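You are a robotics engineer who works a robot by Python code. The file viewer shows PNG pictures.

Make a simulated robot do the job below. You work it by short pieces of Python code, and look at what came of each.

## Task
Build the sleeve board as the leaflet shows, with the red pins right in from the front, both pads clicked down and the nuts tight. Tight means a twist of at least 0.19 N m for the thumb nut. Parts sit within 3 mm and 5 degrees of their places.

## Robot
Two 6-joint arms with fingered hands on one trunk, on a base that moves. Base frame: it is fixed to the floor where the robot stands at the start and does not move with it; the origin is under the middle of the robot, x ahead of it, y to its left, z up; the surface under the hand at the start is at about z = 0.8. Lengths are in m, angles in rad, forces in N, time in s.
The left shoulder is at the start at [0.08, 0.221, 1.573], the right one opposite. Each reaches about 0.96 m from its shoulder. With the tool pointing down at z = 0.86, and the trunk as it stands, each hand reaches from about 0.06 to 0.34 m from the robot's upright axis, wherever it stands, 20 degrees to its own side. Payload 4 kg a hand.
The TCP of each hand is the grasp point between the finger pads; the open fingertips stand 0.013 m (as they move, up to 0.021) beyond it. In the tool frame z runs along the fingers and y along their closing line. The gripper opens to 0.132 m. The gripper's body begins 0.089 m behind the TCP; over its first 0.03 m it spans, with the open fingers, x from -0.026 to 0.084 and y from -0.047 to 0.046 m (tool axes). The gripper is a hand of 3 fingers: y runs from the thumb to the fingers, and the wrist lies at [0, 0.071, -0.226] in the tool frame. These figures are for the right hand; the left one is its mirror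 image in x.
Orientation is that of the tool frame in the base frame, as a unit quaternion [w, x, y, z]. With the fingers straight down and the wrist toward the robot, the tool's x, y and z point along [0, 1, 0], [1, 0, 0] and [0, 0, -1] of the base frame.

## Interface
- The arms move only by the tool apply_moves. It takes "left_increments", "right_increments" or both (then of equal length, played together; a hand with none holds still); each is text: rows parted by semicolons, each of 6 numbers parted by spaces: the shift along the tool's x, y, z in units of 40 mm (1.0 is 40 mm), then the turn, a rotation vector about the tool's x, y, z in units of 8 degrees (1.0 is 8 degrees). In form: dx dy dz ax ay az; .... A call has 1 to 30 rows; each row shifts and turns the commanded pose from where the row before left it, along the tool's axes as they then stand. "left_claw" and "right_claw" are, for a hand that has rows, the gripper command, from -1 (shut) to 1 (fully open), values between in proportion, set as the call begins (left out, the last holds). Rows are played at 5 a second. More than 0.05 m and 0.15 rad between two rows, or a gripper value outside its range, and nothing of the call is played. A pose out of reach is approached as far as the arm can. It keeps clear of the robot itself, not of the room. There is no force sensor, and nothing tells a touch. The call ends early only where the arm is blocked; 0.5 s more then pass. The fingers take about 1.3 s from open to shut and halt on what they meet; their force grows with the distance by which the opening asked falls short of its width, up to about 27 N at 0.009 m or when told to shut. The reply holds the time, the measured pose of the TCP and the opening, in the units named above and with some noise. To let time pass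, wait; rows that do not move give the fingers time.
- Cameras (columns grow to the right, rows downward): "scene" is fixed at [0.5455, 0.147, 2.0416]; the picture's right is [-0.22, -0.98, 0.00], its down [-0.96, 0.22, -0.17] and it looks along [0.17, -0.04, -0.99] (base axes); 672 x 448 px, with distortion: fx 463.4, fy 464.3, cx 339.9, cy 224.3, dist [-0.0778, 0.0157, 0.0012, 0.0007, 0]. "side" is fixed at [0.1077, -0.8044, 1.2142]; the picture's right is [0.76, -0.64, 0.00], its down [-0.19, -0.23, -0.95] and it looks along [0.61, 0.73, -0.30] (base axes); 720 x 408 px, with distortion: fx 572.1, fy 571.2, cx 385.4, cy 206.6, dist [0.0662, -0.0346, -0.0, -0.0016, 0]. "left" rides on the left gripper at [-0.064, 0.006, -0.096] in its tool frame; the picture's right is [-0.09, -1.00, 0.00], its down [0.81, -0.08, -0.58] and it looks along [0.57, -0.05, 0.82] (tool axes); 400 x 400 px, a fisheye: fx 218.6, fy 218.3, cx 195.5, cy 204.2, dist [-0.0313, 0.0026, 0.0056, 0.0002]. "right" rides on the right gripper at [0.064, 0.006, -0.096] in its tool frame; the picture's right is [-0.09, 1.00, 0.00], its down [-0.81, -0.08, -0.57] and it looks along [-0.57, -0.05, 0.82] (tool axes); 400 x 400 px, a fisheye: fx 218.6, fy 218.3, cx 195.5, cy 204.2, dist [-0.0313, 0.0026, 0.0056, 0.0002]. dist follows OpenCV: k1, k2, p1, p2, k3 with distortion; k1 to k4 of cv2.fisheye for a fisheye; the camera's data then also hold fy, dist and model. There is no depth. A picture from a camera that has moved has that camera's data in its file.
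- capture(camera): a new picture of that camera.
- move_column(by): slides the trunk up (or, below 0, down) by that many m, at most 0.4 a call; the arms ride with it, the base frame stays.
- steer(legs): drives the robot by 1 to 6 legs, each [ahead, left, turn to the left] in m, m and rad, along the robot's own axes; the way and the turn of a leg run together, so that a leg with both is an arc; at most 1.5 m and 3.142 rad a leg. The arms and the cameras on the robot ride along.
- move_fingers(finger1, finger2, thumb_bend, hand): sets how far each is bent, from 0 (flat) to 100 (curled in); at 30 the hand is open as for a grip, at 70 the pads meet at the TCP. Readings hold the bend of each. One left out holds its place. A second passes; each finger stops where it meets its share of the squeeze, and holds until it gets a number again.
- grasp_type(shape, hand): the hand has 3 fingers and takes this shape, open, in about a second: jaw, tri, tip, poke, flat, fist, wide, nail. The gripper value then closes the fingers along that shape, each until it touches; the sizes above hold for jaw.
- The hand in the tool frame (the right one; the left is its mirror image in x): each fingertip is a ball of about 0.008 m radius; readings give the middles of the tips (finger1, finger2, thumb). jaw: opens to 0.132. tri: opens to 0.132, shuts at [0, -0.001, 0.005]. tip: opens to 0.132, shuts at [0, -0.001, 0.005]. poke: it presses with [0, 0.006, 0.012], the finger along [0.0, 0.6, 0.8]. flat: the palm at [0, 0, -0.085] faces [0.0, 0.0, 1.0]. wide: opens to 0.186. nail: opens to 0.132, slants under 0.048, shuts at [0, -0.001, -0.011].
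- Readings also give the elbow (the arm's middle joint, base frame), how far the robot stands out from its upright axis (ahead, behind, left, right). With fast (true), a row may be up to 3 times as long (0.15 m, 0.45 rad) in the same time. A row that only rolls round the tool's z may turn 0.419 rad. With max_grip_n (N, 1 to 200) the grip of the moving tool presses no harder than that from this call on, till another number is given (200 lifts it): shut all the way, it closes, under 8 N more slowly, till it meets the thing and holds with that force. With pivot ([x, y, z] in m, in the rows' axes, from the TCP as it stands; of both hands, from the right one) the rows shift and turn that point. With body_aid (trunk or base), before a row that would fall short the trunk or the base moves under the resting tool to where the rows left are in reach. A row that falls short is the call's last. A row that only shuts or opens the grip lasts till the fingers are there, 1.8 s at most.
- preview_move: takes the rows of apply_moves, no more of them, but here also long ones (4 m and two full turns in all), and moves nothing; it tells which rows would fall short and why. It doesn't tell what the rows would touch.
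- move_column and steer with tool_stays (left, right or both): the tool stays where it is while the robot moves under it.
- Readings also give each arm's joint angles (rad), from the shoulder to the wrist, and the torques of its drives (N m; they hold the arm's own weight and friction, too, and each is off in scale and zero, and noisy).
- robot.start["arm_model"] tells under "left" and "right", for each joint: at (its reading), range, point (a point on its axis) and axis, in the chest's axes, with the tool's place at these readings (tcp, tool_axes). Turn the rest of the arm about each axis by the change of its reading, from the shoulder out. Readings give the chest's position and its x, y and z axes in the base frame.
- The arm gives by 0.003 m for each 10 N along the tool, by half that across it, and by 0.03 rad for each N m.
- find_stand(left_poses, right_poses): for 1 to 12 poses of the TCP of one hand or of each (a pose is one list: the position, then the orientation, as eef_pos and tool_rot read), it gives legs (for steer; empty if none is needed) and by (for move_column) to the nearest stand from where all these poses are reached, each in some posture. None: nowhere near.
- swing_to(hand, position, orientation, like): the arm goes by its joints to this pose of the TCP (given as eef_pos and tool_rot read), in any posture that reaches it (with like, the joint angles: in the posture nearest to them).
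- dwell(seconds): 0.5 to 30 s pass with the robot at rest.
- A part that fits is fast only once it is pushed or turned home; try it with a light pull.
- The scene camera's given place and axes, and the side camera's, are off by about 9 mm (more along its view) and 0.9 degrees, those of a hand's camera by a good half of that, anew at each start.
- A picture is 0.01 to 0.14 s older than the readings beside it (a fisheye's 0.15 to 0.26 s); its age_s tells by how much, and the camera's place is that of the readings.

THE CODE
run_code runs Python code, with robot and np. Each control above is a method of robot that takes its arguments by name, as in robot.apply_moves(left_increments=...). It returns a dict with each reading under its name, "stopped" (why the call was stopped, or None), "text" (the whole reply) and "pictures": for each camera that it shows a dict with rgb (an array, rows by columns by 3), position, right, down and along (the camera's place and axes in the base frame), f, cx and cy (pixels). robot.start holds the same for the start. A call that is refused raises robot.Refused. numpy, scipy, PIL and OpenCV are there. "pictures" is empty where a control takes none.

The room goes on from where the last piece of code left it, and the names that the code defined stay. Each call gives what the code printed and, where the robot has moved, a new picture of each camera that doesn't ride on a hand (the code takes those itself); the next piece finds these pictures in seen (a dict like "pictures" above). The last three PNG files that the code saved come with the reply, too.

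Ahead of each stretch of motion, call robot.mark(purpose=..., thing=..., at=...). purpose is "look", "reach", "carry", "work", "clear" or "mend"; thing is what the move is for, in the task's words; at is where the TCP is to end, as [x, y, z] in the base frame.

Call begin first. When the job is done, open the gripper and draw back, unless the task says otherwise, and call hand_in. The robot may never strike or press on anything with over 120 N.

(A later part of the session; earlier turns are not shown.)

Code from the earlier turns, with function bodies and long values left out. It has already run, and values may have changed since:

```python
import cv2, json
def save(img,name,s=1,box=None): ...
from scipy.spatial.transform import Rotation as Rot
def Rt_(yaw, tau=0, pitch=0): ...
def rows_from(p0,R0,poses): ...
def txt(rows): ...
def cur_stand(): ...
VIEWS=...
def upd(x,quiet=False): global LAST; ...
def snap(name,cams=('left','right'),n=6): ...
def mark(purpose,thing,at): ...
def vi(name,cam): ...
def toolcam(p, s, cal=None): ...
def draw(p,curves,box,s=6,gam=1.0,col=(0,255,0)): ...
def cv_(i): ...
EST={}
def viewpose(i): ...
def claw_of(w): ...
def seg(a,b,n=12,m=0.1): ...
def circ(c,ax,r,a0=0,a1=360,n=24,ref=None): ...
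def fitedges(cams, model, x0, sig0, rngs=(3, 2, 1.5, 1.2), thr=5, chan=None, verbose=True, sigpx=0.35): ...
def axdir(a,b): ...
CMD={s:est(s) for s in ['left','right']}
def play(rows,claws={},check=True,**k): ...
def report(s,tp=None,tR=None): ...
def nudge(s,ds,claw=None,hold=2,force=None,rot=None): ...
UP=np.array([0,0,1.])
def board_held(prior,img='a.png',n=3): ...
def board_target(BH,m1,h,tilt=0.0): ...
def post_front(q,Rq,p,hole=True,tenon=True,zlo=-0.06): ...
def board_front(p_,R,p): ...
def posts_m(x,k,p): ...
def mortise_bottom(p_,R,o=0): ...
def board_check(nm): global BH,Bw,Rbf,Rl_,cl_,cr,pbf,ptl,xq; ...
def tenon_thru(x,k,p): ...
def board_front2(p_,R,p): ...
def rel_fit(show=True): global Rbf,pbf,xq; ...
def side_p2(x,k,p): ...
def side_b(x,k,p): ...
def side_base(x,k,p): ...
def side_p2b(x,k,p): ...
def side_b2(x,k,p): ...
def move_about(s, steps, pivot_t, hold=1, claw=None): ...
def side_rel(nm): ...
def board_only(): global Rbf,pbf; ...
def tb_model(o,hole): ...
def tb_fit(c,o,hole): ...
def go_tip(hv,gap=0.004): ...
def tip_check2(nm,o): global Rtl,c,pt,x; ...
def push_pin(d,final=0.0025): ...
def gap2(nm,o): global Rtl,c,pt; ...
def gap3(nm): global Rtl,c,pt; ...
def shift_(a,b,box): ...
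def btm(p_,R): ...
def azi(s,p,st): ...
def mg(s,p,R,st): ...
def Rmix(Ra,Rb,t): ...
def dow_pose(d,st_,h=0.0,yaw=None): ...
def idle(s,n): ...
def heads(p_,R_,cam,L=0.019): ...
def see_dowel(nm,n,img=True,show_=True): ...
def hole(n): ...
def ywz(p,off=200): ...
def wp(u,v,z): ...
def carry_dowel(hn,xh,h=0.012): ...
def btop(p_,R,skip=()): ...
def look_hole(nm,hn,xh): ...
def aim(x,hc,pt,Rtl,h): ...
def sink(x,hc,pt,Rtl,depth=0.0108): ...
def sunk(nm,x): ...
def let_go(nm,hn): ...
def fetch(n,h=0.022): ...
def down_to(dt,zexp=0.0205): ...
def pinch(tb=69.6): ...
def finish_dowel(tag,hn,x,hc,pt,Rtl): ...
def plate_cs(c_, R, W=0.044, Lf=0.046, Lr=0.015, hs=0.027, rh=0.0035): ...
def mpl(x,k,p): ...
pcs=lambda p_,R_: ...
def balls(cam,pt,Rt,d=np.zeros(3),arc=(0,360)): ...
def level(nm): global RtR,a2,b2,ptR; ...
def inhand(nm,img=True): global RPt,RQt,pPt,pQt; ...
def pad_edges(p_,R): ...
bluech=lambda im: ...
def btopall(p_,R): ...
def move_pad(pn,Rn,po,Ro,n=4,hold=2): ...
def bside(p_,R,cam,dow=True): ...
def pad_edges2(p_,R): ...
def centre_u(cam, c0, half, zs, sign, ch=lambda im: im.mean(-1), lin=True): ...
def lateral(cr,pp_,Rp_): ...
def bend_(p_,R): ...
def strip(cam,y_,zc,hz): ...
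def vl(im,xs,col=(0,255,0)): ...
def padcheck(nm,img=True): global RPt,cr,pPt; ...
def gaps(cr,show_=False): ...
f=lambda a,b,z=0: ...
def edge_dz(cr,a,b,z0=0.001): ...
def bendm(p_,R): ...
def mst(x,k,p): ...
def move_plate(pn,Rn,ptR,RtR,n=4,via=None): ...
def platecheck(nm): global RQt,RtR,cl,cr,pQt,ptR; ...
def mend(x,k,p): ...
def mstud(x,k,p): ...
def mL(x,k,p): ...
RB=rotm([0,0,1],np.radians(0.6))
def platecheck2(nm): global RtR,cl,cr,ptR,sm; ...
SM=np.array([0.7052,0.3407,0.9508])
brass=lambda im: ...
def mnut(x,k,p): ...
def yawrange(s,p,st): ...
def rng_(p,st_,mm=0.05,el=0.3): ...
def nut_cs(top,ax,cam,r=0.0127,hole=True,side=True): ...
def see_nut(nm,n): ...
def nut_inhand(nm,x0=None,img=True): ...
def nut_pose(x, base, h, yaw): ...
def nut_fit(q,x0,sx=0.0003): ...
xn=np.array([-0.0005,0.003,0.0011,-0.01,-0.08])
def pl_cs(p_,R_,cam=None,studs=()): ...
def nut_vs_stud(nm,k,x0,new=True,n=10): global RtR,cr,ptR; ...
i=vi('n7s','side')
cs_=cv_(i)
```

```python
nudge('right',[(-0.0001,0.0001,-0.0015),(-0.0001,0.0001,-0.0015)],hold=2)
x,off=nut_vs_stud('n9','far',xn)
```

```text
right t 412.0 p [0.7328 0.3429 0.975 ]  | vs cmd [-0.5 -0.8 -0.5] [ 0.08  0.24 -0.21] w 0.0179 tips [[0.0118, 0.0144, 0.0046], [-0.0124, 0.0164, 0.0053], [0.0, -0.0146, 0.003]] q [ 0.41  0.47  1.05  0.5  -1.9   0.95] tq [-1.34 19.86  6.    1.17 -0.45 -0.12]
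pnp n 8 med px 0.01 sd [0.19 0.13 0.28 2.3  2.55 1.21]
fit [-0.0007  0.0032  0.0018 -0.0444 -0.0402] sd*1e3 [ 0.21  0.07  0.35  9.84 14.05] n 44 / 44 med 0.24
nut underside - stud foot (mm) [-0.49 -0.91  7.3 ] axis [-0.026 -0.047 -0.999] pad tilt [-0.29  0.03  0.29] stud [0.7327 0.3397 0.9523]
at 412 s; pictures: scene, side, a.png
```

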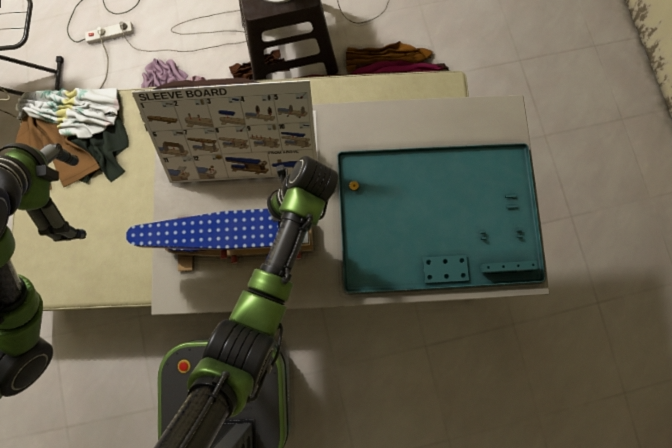

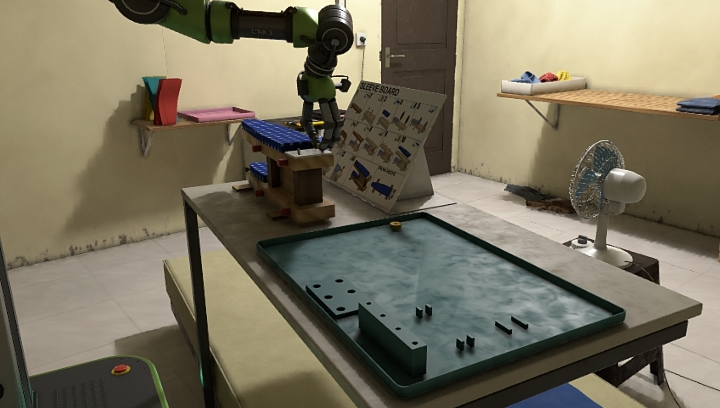

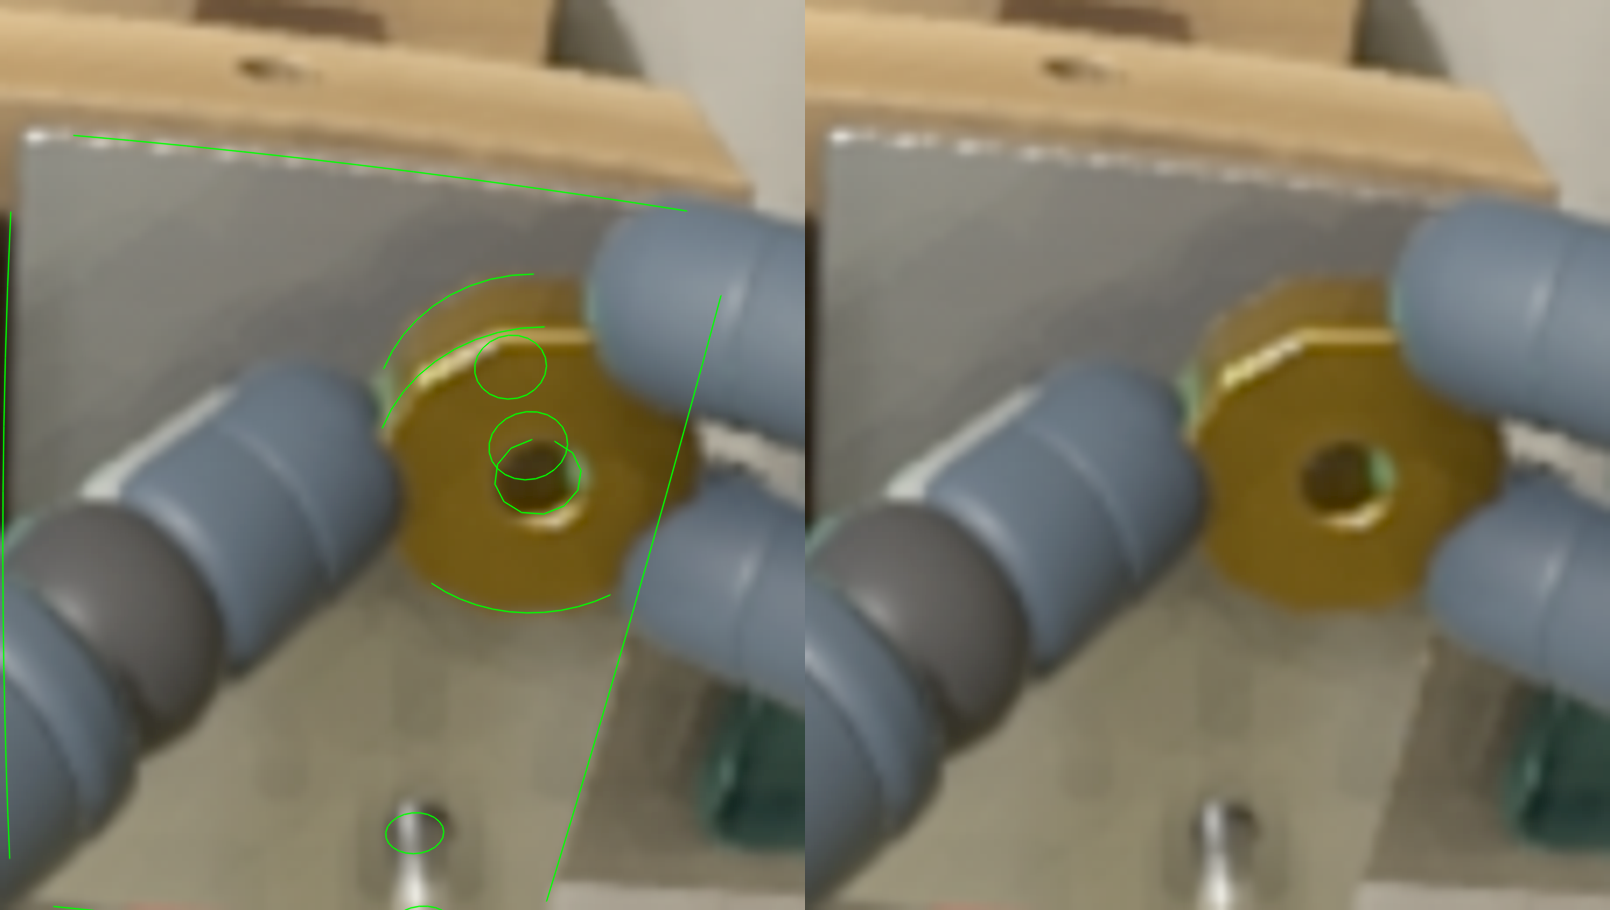

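```python
ims=[draw(cv_(vi(n_,'right')),[],(60,60,340,340),3,0.7) for n_ in('n6','n9')]
save(np.hstack(ims),'a.png')
```

```text
at 412 s; pictures: a.png
```

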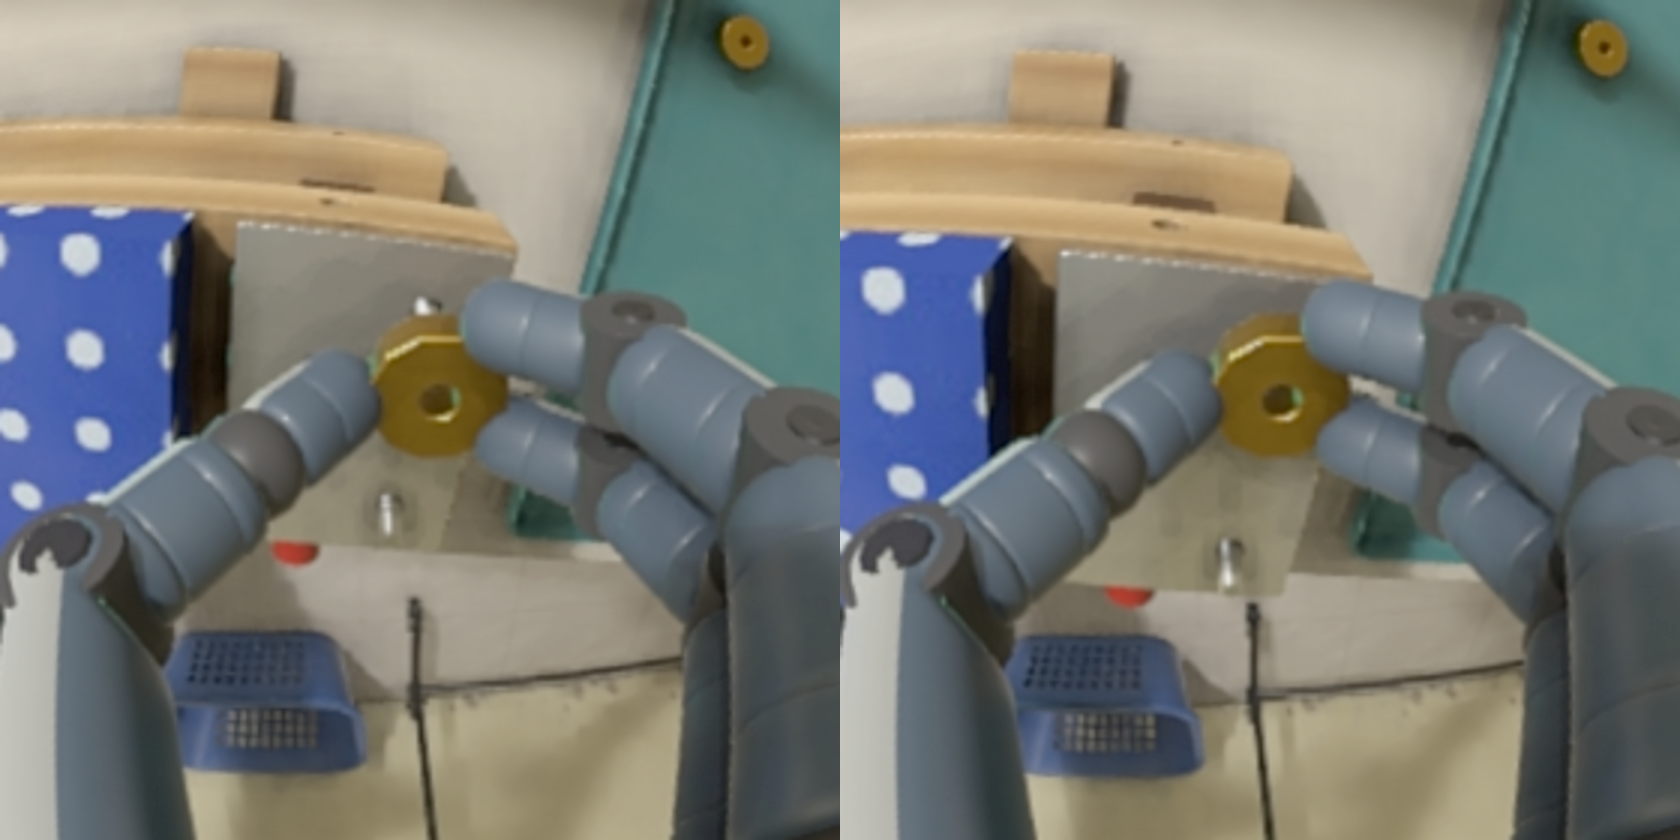

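```python
def plate_rel(nm,x=None,img=False,p0=None):
    i=vi(nm,'right'); c=cv_(i); pt,Rtl=viewpose(i); q=toolcam(VIEWS[i]['pic'],'right')
    def m(y,k,p):
        R_=Rot.from_rotvec(y[3:6]).as_matrix()@RB; o=y[:3]
        L=lambda a,b,n:seg(o+R_@np.array(a),o+R_@np.array(b),n) if False else np.linspace(o+R_@np.array(a),o+R_@np.array(b),n)
        return [L(*e) for e in PE]
    y=fitedges([c],m,np.r_[SM+UP*0.004 if p0 is None else p0,0,0,0],[0.002,0.002,0.002,0.004,0.004,0.01],thr=2,rngs=(4,3,2,1.5))
    if img: save(draw(c,m(y,0,c),(110,110,280,280),7,0.7),'a.png')
    return y,pt,Rtl
print(RB.round(3))
cs4=pcs(np.zeros(3),np.eye(3))[:4]; print([(c_[0].round(4),c_[-1].round(4)) for c_ in cs4])
```

```text
[[ 1.   -0.01  0.  ]
 [ 0.01  1.    0.  ]
 [ 0.    0.    1.  ]]
[(array([-0.043 , -0.0114,  0.    ]), array([-0.043 ,  0.0374,  0.    ])), (array([-0.0361,  0.042 ,  0.    ]), array([0.0361, 0.042 , 0.    ])), (array([0.043 , 0.0374, 0.    ]), array([ 0.043 , -0.0114,  0.    ])), (array([ 0.0361, -0.016 ,  0.    ]), array([-0.0361, -0.016 ,  0.    ]))]
at 412 s; pictures: none, as the robot has not moved
```

```python
PE=[((0.043,0.038,0),(0.043,-0.006,0),12),((0.039,0.042,0),(0.008,0.042,0),10),((-0.043,-0.012,0),(-0.043,0.02,0),10),((-0.039,-0.016,0),(-0.008,-0.016,0),8)]
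for n_ in('n6','n7','n8','n9'):
    y,pt,Rtl=plate_rel(n_,img=(n_=='n9'))
    R_=Rot.from_rotvec(y[3:6]).as_matrix()@RB; st=y[:3]+R_@np.array([0.027,0,0])
    low=pt+Rtl@np.array([-0.0006,0.003,0.0014])-UP*0.014
    print(n_,'nut under - plate top at stud',((low-st)*1000).round(2),'tcp',pt.round(4))
```

```text
fit [ 0.7058  0.34    0.9532  0.0011  0.0015 -0.0003] sd*1e3 [0.14 0.08 0.31 3.84 3.64 2.78] n 40 / 40 med 0.25
n6 nut under - plate top at stud [-1.67  1.37 19.52] tcp [0.7308 0.3448 0.9878]
fit [0.7053 0.3395 0.956  0.0015 0.0018 0.0012] sd*1e3 [0.15 0.07 0.3  3.84 3.54 2.83] n 40 / 40 med 0.16
n7 nut under - plate top at stud [ 0.34  1.4  12.37] tcp [0.7324 0.3443 0.9835]
fit [ 0.7065  0.3401  0.9569  0.0022  0.0074 -0.0173] sd*1e3 [0.15 0.07 0.29 3.88 3.62 2.81] n 40 / 40 med 0.32
n8 nut under - plate top at stud [-2.11  1.12  6.71] tcp [0.7311 0.3441 0.9786]
fit [ 0.7049  0.3386  0.9553 -0.0001 -0.0036  0.0078] sd*1e3 [0.15 0.07 0.29 3.78 3.39 2.75] n 40 / 40 med 0.18
n9 nut under - plate top at stud [0.72 0.62 4.54] tcp [0.7323 0.3429 0.9751]
at 412 s; pictures: a.png
```

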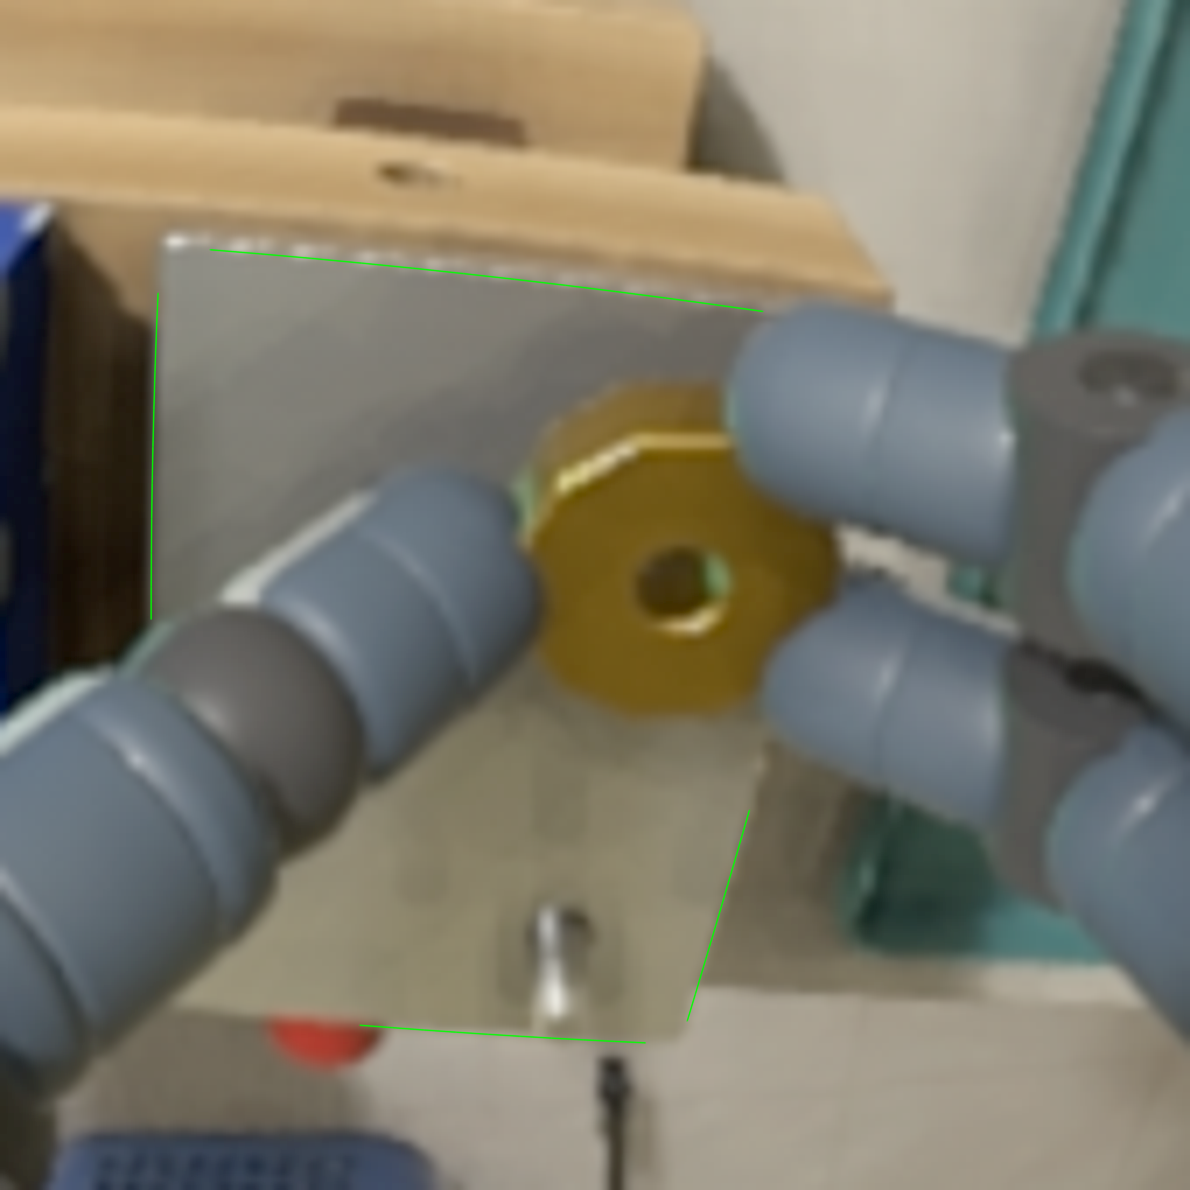

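```python
def ht(nm,new=True,img=True):
    x,off=nut_vs_stud(nm,'far',xn,new=new)
    y,pt,Rtl=plate_rel(nm,img=img)
    R_=Rot.from_rotvec(y[3:6]).as_matrix()@RB; st=y[:3]+R_@np.array([0.027,0,0])
    low=pt+Rtl@x[:3]-UP*0.014
    print(nm,'nut under - plate top at stud',((low-st)*1000).round(2),'tcp',pt.round(4))
nudge('right',[(0,0.0002,-0.0015),(0,0.0002,-0.0015)],hold=2)
ht('n10')
```

```text
right t 413.0 p [0.7335 0.3435 0.9735]  | vs cmd [ 0.2 -0.6  1. ] [-0.02  0.3  -0.23] w 0.0183 tips [[0.0118, 0.0144, 0.0046], [-0.0124, 0.0164, 0.0053], [0.0, -0.0146, 0.003]] q [ 0.4   0.48  1.04  0.5  -1.89  0.95] tq [-1.63 18.76  4.74  1.34 -0.17 -0.22]
pnp n 8 med px 0.01 sd [0.19 0.13 0.28 2.29 2.53 1.23]
fit [-0.0007  0.0037  0.0012 -0.0546 -0.0498] sd*1e3 [ 0.21  0.07  0.36  9.85 14.47] n 44 / 44 med 0.25
nut underside - stud foot (mm) [-0.51 -0.88  7.4 ] axis [-0.041 -0.042 -0.998] pad tilt [-0.22  0.22  0.31] stud [0.7337 0.3403 0.9511]
fit [ 0.706   0.3394  0.9544 -0.0005 -0.0022  0.012 ] sd*1e3 [0.14 0.07 0.28 3.8  3.36 2.71] n 40 / 40 med 0.20
n10 nut under - plate top at stud [0.73 0.03 4.06] tcp [0.7334 0.3438 0.9734]
at 413 s; pictures: scene, side, a.png
```

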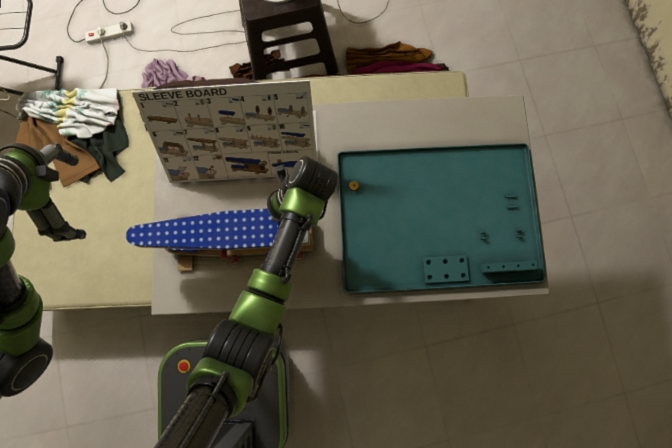

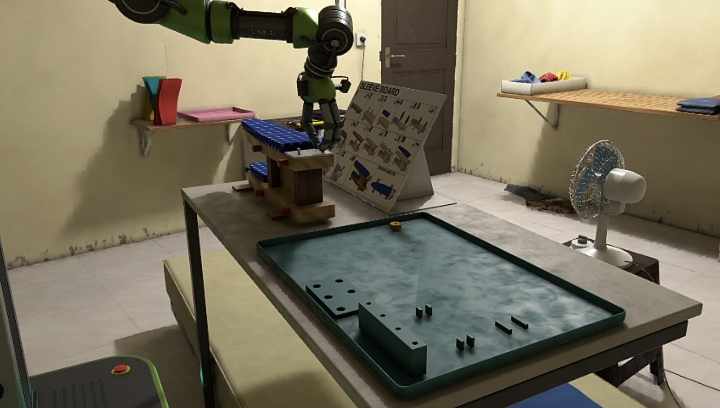

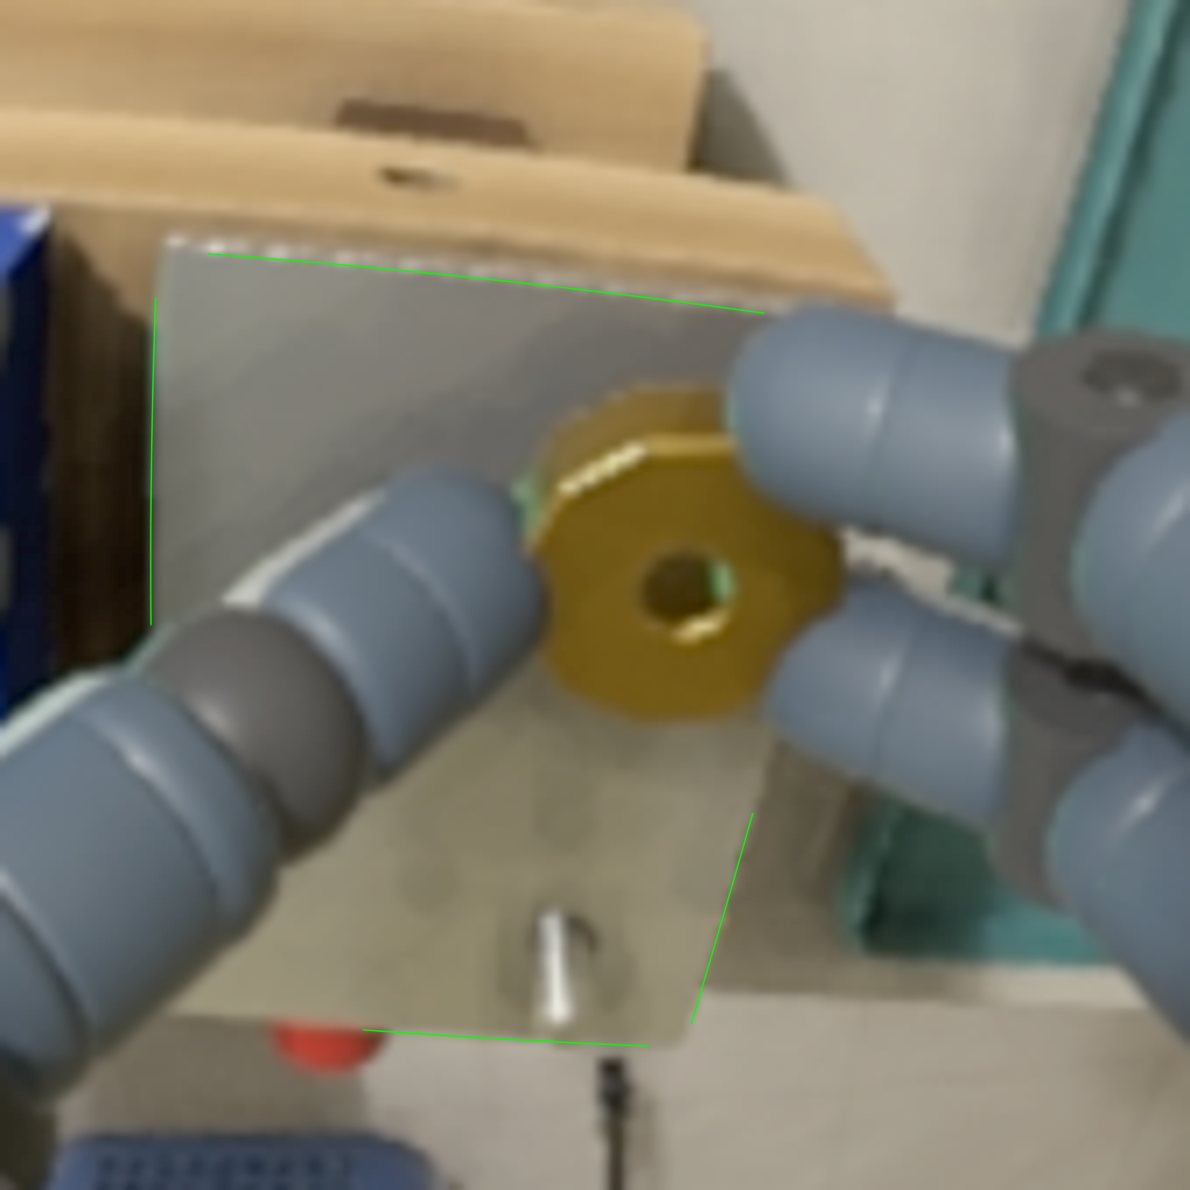

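```python
p,R=CMD['right']; pvt=np.array([-0.0006,0.003,0.0014])
def stroke_poses(p,R,pvt,ang,n,d0=(0,0,0),dz=0):
    PP=[]; pv=p+R@pvt
    for k in range(1,n+1):
        f=k/n; Rq=Rot.from_rotvec(np.radians([0,0,-ang*f])).as_matrix()@R
        PP.append((pv+np.array(d0)*min(1,k/2)+UP*dz*f-Rq@pvt,Rq))
    return PP
for ang in (104,110,116):
    PP=stroke_poses(p,R,pvt,ang,14,(0.0002,-0.0006,0))
    x=robot.preview_move(right_increments=txt(rows_from(p,R,PP))); print(ang,x['text'][:400])
```

```text
104 every row is in reach
right fingertips at the last pose, as now bent (base frame): [[0.768, 0.197, 0.97], [0.771, 0.221, 0.969], [0.8, 0.205, 0.968]]
110 every row is in reach
right fingertips at the last pose, as now bent (base frame): [[0.767, 0.199, 0.97], [0.772, 0.222, 0.969], [0.799, 0.203, 0.968]]
116 every row is in reach
right fingertips at the last pose, as now bent (base frame): [[0.766, 0.2, 0.97], [0.774, 0.223, 0.969], [0.799, 0.201, 0.968]]
at 413 s; pictures: scene, side
```

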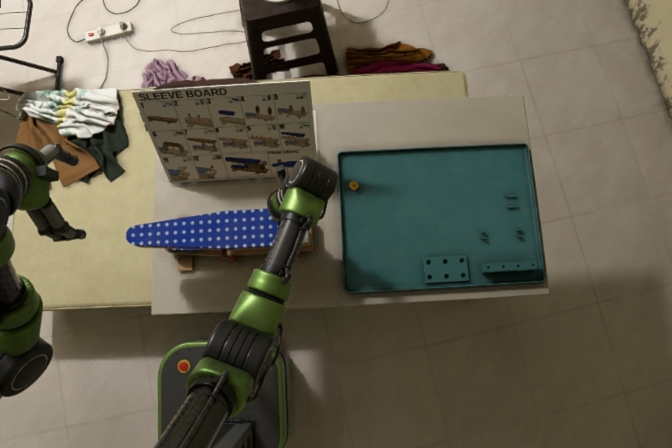

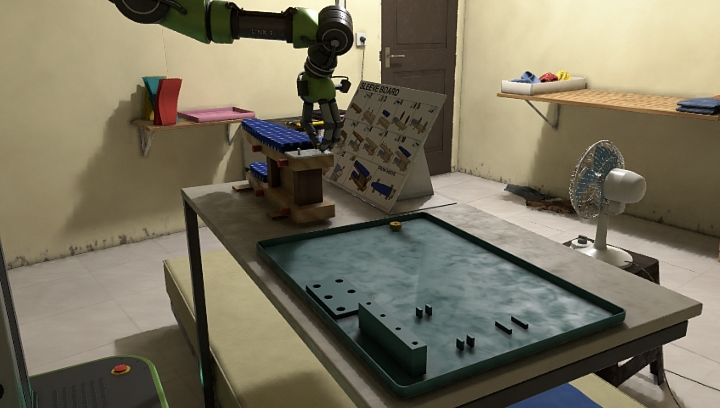

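```python
PP=stroke_poses(p,R,pvt,110,13,(0.0002,-0.0006,0))
mark('work','thumb nut',PP[-1][0])
rows=np.r_[rows_from(p,R,PP),np.zeros((2,6))]
x=play({'right':rows}); report('right'); print(x['stopped'],x["right joints allow a turn about the tool's z of"])
snap('n11',('right',),n=10)
c=cv_(vi('n11','right'))
save(np.hstack([draw(c,[],(60,60,340,340),3,0.7),draw(c,[],(130,125,270,265),6,0.7)]),'a.png')
```

```text
right t 416.2 p [0.7366 0.3395 0.9736]  | vs cmd [-0.3 -0.   1.1] [ 0.2  -0.01 -0.07] w 0.0184 tips [[0.0118, 0.0144, 0.0046], [-0.0124, 0.0167, 0.0044], [0.0, -0.0146, 0.003]] q [ 0.36  0.24  1.39  0.19 -1.03  2.8 ] tq [-0.66 16.41  5.92  0.35  0.92 -0.06]
None [0.0, -5.934]
at 416 s; pictures: scene, side, a.png
```

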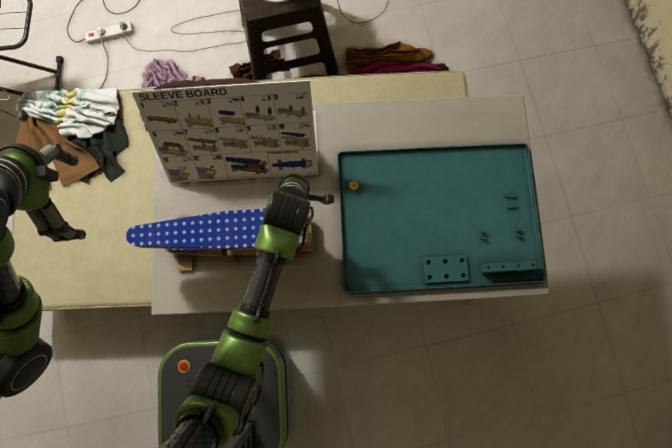

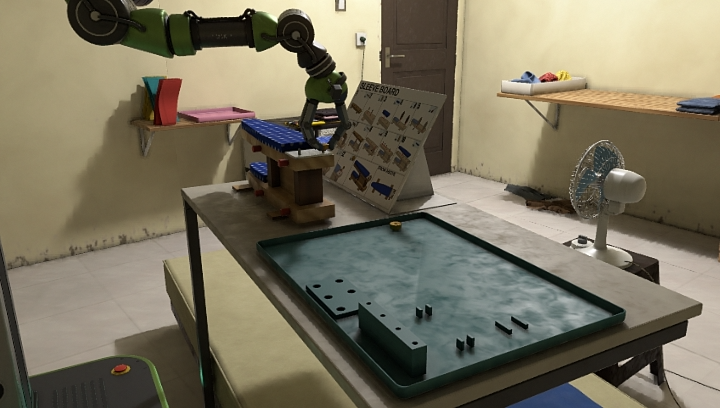

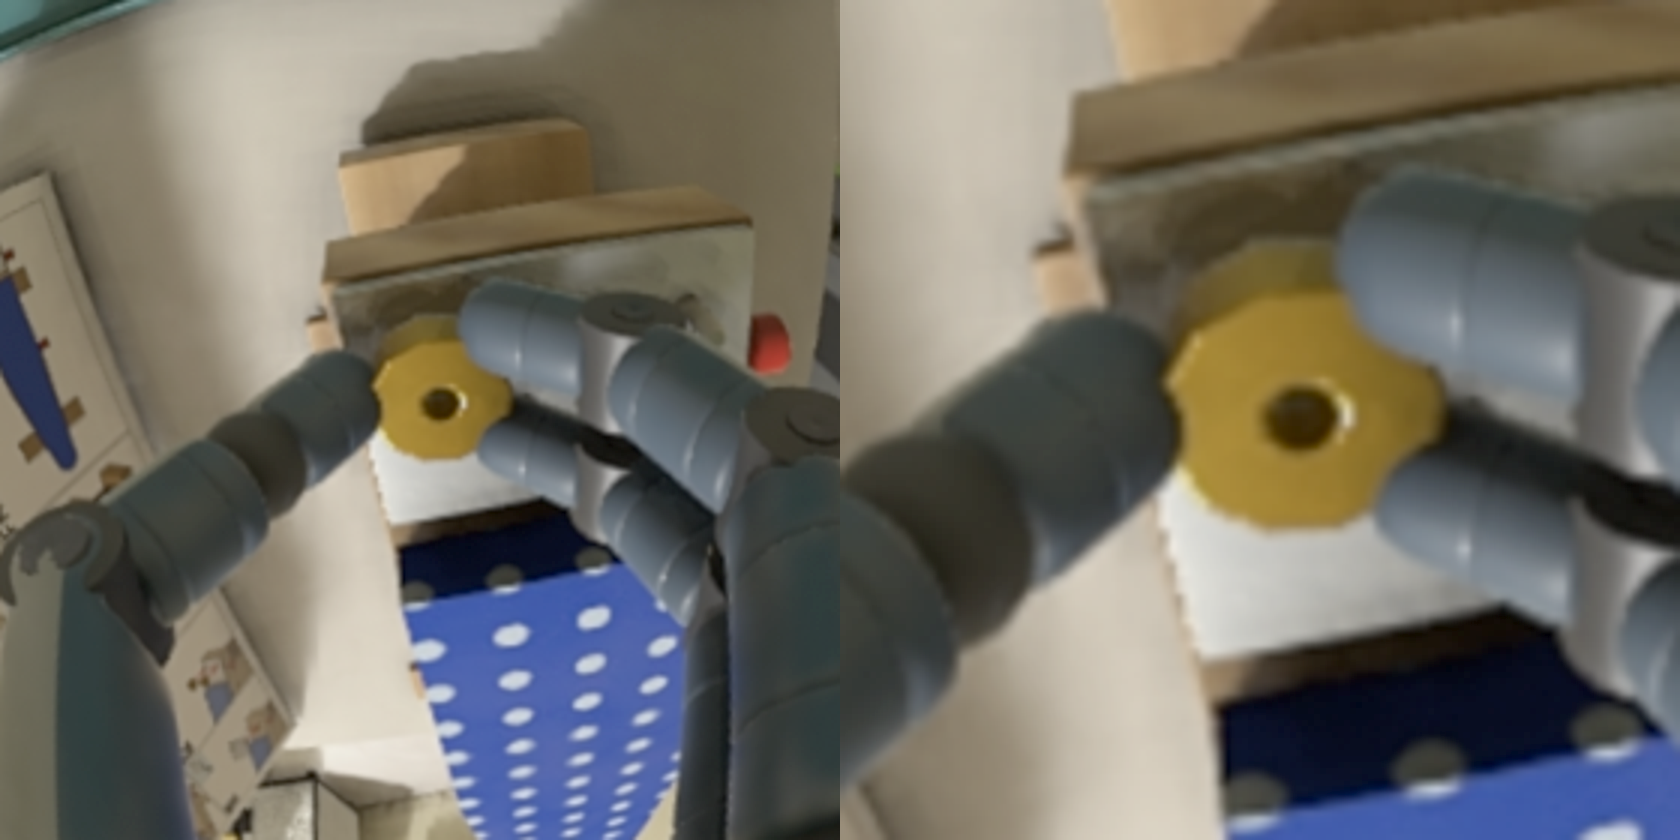

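```python
p,R=CMD['right']; pv=p+R@pvt; print(pv, cur_stand())
def yaw_of(R): return np.degrees(np.arctan2(R[1,1],R[0,1]))%360
y0=yaw_of(R); print(y0, Rt_(y0).round(2))
def back_poses(pv,y0,y1,n,R0=None,tau=0):
    PP=[]
    for k in range(1,n+1):
        Rq=Rt_(y0+(y1-y0)*k/n); PP.append((pv-Rq@pvt,Rq))
    return PP
for y1 in (296,310,330,360,420,500):
    PP=back_poses(pv,y0,y1,28)
    x=robot.preview_move(right_increments=txt(rows_from(p,R,PP))); print(y1,x['text'][:500])
```

```text
[0.7338 0.3403 0.9713] [np.float64(0.16790314507315293), np.float64(0.731062558112877), np.float64(-0.0004670748005670411), np.float64(1.5805)]
175.97711995326986 [[-0.07 -1.    0.  ]
 [-1.    0.07  0.  ]
 [ 0.    0.   -1.  ]]
296 every row is in reach
right fingertips at the last pose, as now bent (base frame): [[0.798, 0.198, 0.969], [0.775, 0.191, 0.969], [0.778, 0.224, 0.97]]
310 every row is in reach
right fingertips at the last pose, as now bent (base frame): [[0.798, 0.203, 0.969], [0.778, 0.19, 0.969], [0.773, 0.223, 0.97]]
330 every row is in reach
right fingertips at the last pose, as now bent (base frame): [[0.799, 0.209, 0.969], [0.785, 0.19, 0.969], [0.769, 0.219, 0.97]]
360 right hand would fall short: row 22, 24 (row 22: joint 5 at its end (1 is at the shoulder); short by 0.001 m and 0.052 rad; no clear posture reaches the last pose from here; it does with the base 0.212 m ahead and 0.212 to the left; it does with the tool turned by [-0.052, -0.262, 0.0] rad about the base axes; with body_aid the robot looks for a place from which the rows are in reach)
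right fingertips at the last pose, as now bent (base frame): [[0.797, 0.217, 0.969], [0.794, 0.193, 0.969], [0.7
420 right hand would fall short: row 16, 17, 18, 19, 20, 21, 22 (row 16: joint 5 at its end (1 is at the shoulder); short by 0.002 m and 0.07 rad; another posture of the arm reaches the last pose; with body_aid the robot looks for a place from which the rows are in reach)
right fingertips at the last pose, as now bent (base frame): [[0.78, 0.225, 0.969], [0.799, 0.21, 0.969], [0.77, 0.194, 0.97]]
500 right hand would fall short: row 12, 13, 14, 15, 16, 17 (row 12: joint 5 at its end (1 is at the shoulder); short by 0.002 m and 0.052 rad; another posture of the arm reaches the last pose; with body_aid the robot looks for a place from which the rows are in reach)
right fingertips at the last pose, as now bent (base frame): [[0.765, 0.209, 0.969], [0.783, 0.225, 0.969], [0.794, 0.193, 0.97]]
at 416 s; pictures: scene, side
```

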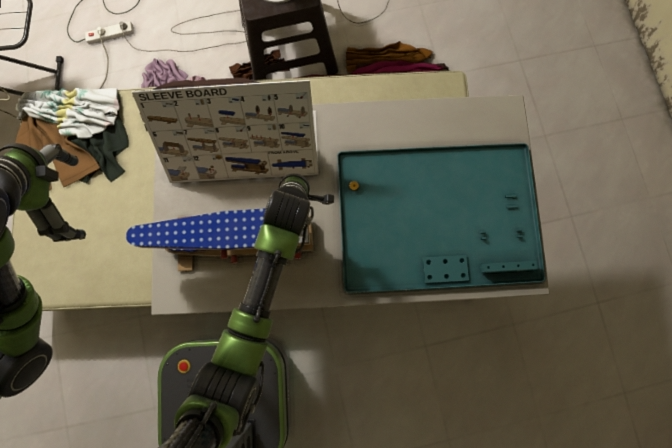

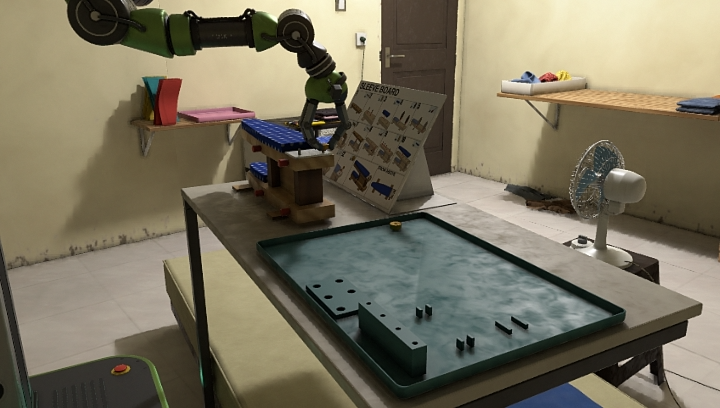

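```python
print([(i,v['name']) for i,v in enumerate(VIEWS) if v['cam']=='scene'][-6:])
snap('s11',('scene',),n=10)
def scene_shift(a,b,boxes=((130,222,175,250),(190,210,250,248))):
    A=VIEWS[vi(a,'scene')]['pic']['rgb'].astype(np.float32).mean(2); B=VIEWS[vi(b,'scene')]['pic']['rgb'].astype(np.float32).mean(2)
    for x0,y0,x1,y1 in boxes:
        W=np.float32([[1,0,x0],[0,1,y0]])
        try:
            cc,W=cv2.findTransformECC(A[y0:y1,x0:x1].copy(),B,W,cv2.MOTION_TRANSLATION,(3,100,1e-6),None,1); print('shift px',(W[:,2]-[x0,y0]).round(2),'cc %.3f'%cc)
        except Exception as e: print('fail')
prev=[v['name'] for v in VIEWS if v['cam']=='scene'][-2]; print(prev); scene_shift(prev,'s11')
x,off=nut_vs_stud('n11','far',xn,new=False)
```

```text
[(161, 'v100f'), (173, 'd0f'), (198, 'p0'), (222, 'p6f'), (228, 'p7'), (256, 'n0')]
n0
fail
shift px [-0.08 -0.03] cc 0.994
pnp n 24 med px 0.03 sd [0.07 0.24 0.09 0.84 1.59 0.52]
fit [-0.0015  0.0032  0.0015 -0.0064 -0.054 ] sd*1e3 [ 0.22  0.07  0.36  8.85 13.42] n 44 / 44 med 0.18
nut underside - stud foot (mm) [-0.28  0.71  6.2 ] axis [-0.025  0.001 -1.   ] pad tilt [-0.22  0.09 -0.  ] stud [0.7328 0.3409 0.9525]
at 416 s; pictures: a.png
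```

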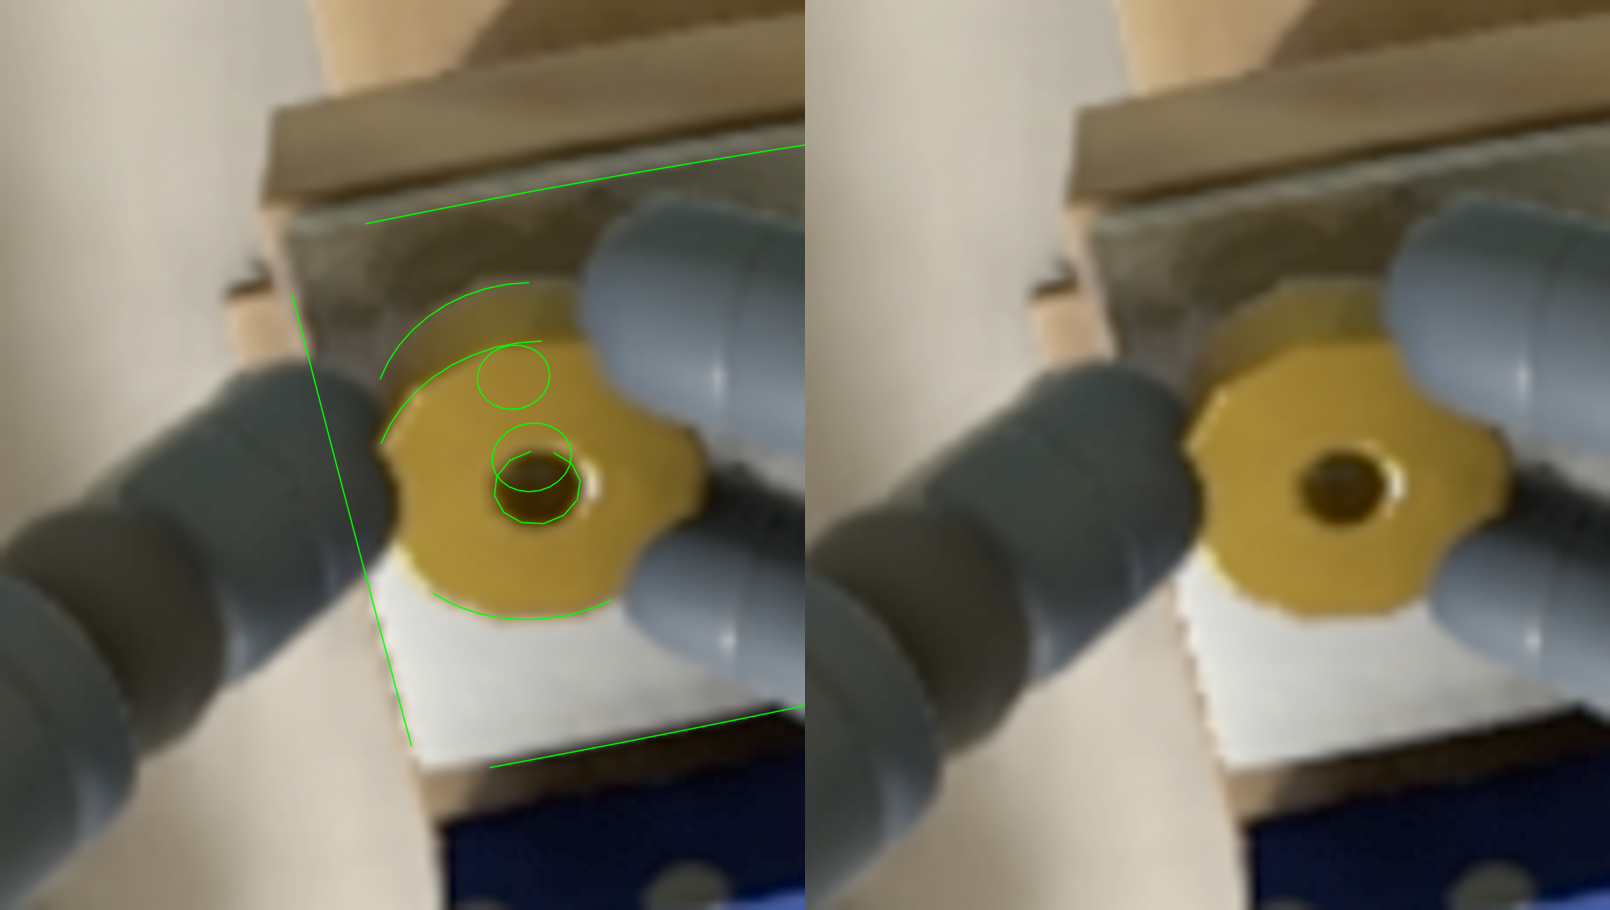

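```python
PVT=np.array([0,0.003,0.0])
def playp(poses,claw=None,force=None,pre=0,hold=0,s='right'):
    # poses: (pivot position, R); the rows move the pivot
    p,R=CMD[s]; rows=rows_from(p+R@PVT,R,poses); rows[np.abs(rows)<1e-7]=0
    rows=np.r_[np.zeros((pre,6)),rows,np.zeros((hold,6))] if len(poses) else np.zeros((pre+hold,6))
    a={s+'_increments':txt(rows),'pivot':[float(v) for v in PVT]}
    x=robot.preview_move(**a)
    if 'every row is in reach' not in x['text']: print(x['text']); raise Exception('not in reach')
    if claw is not None: a[s+'_claw']=claw
    if force: a['max_grip_n']=force
    x=upd(robot.apply_moves(**a)); EST.pop(s,None)
    if len(poses): CMD[s]=(poses[-1][0]-poses[-1][1]@PVT,poses[-1][1])
    if x['stopped']: print('STOPPED',x['stopped'])
    report(s); return x
def wind_back(AX,z,y1,opening=0.034,hold=2,step=18):
    p,R=CMD['right']; y0=yaw_of(R); a=np.array([AX[0],AX[1],z]); n=int(np.ceil((y1-y0-4)/step))
    PP=[(a,Rt_(y0+4))]+[(a,Rt_(y0+4+(y1-y0-4)*k/n)) for k in range(1,n+1)]
    mark('reach','thumb nut',a-PP[-1][1]@PVT)
    return playp(PP,claw=claw_of(opening),pre=1,hold=hold)
def free_nut(nm,z0=0.0005,img=True):
    snap(nm,('right',),n=8); i=vi(nm,'right'); q=toolcam(VIEWS[i]['pic'],'right')
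    def m(x,kk,p):
        ax=-axdir(x[3],x[4]); d=p['position']-x[:3]; r=0.0121
        return [circ(x[:3],ax,r,-10,60,10,ref=d),circ(x[:3],ax,r,110,250,16,ref=d),circ(x[:3],ax,0.0032,0,330,12,ref=d),circ(x[:3]-ax*0.0099,ax,r,-10,60,10,ref=d)]
    x=fitedges([q],m,[0,0.003,z0,0,0],[0.002,0.002,0.002,0.01,0.01],thr=2,rngs=(4,3,2,1.5,1.2),chan=brass)
    if img: save(np.hstack([draw(q,m(x,0,q),(140,130,260,245),7,0.7),draw(q,[],(140,130,260,245),7,0.7)]),'a.png')
    return x
AX=np.array([0.7332,0.3409])
x=wind_back(AX,0.9723,300)
xf=free_nut('n12')
```

```text
right t 419.4 p [0.7325 0.3437 0.971 ]  | vs cmd [ 0.8  0.2 -1.3] [0.04 0.09 0.13] w 0.0341 tips [[0.0131, 0.0257, 0.0048], [-0.0113, 0.0245, 0.0049], [0.0003, -0.026, 0.0038]] q [ 0.41  0.57  0.86  0.43 -1.99  0.7 ] tq [-0.48 21.75  5.15  0.64 -0.39 -0.1 ]
fit [-0.0004  0.0042 -0.0012 -0.0222  0.0097] sd*1e3 [0.21 0.06 0.32 7.31 7.97] n 48 / 48 med 0.25
at 419 s; pictures: scene, side, a.png
```

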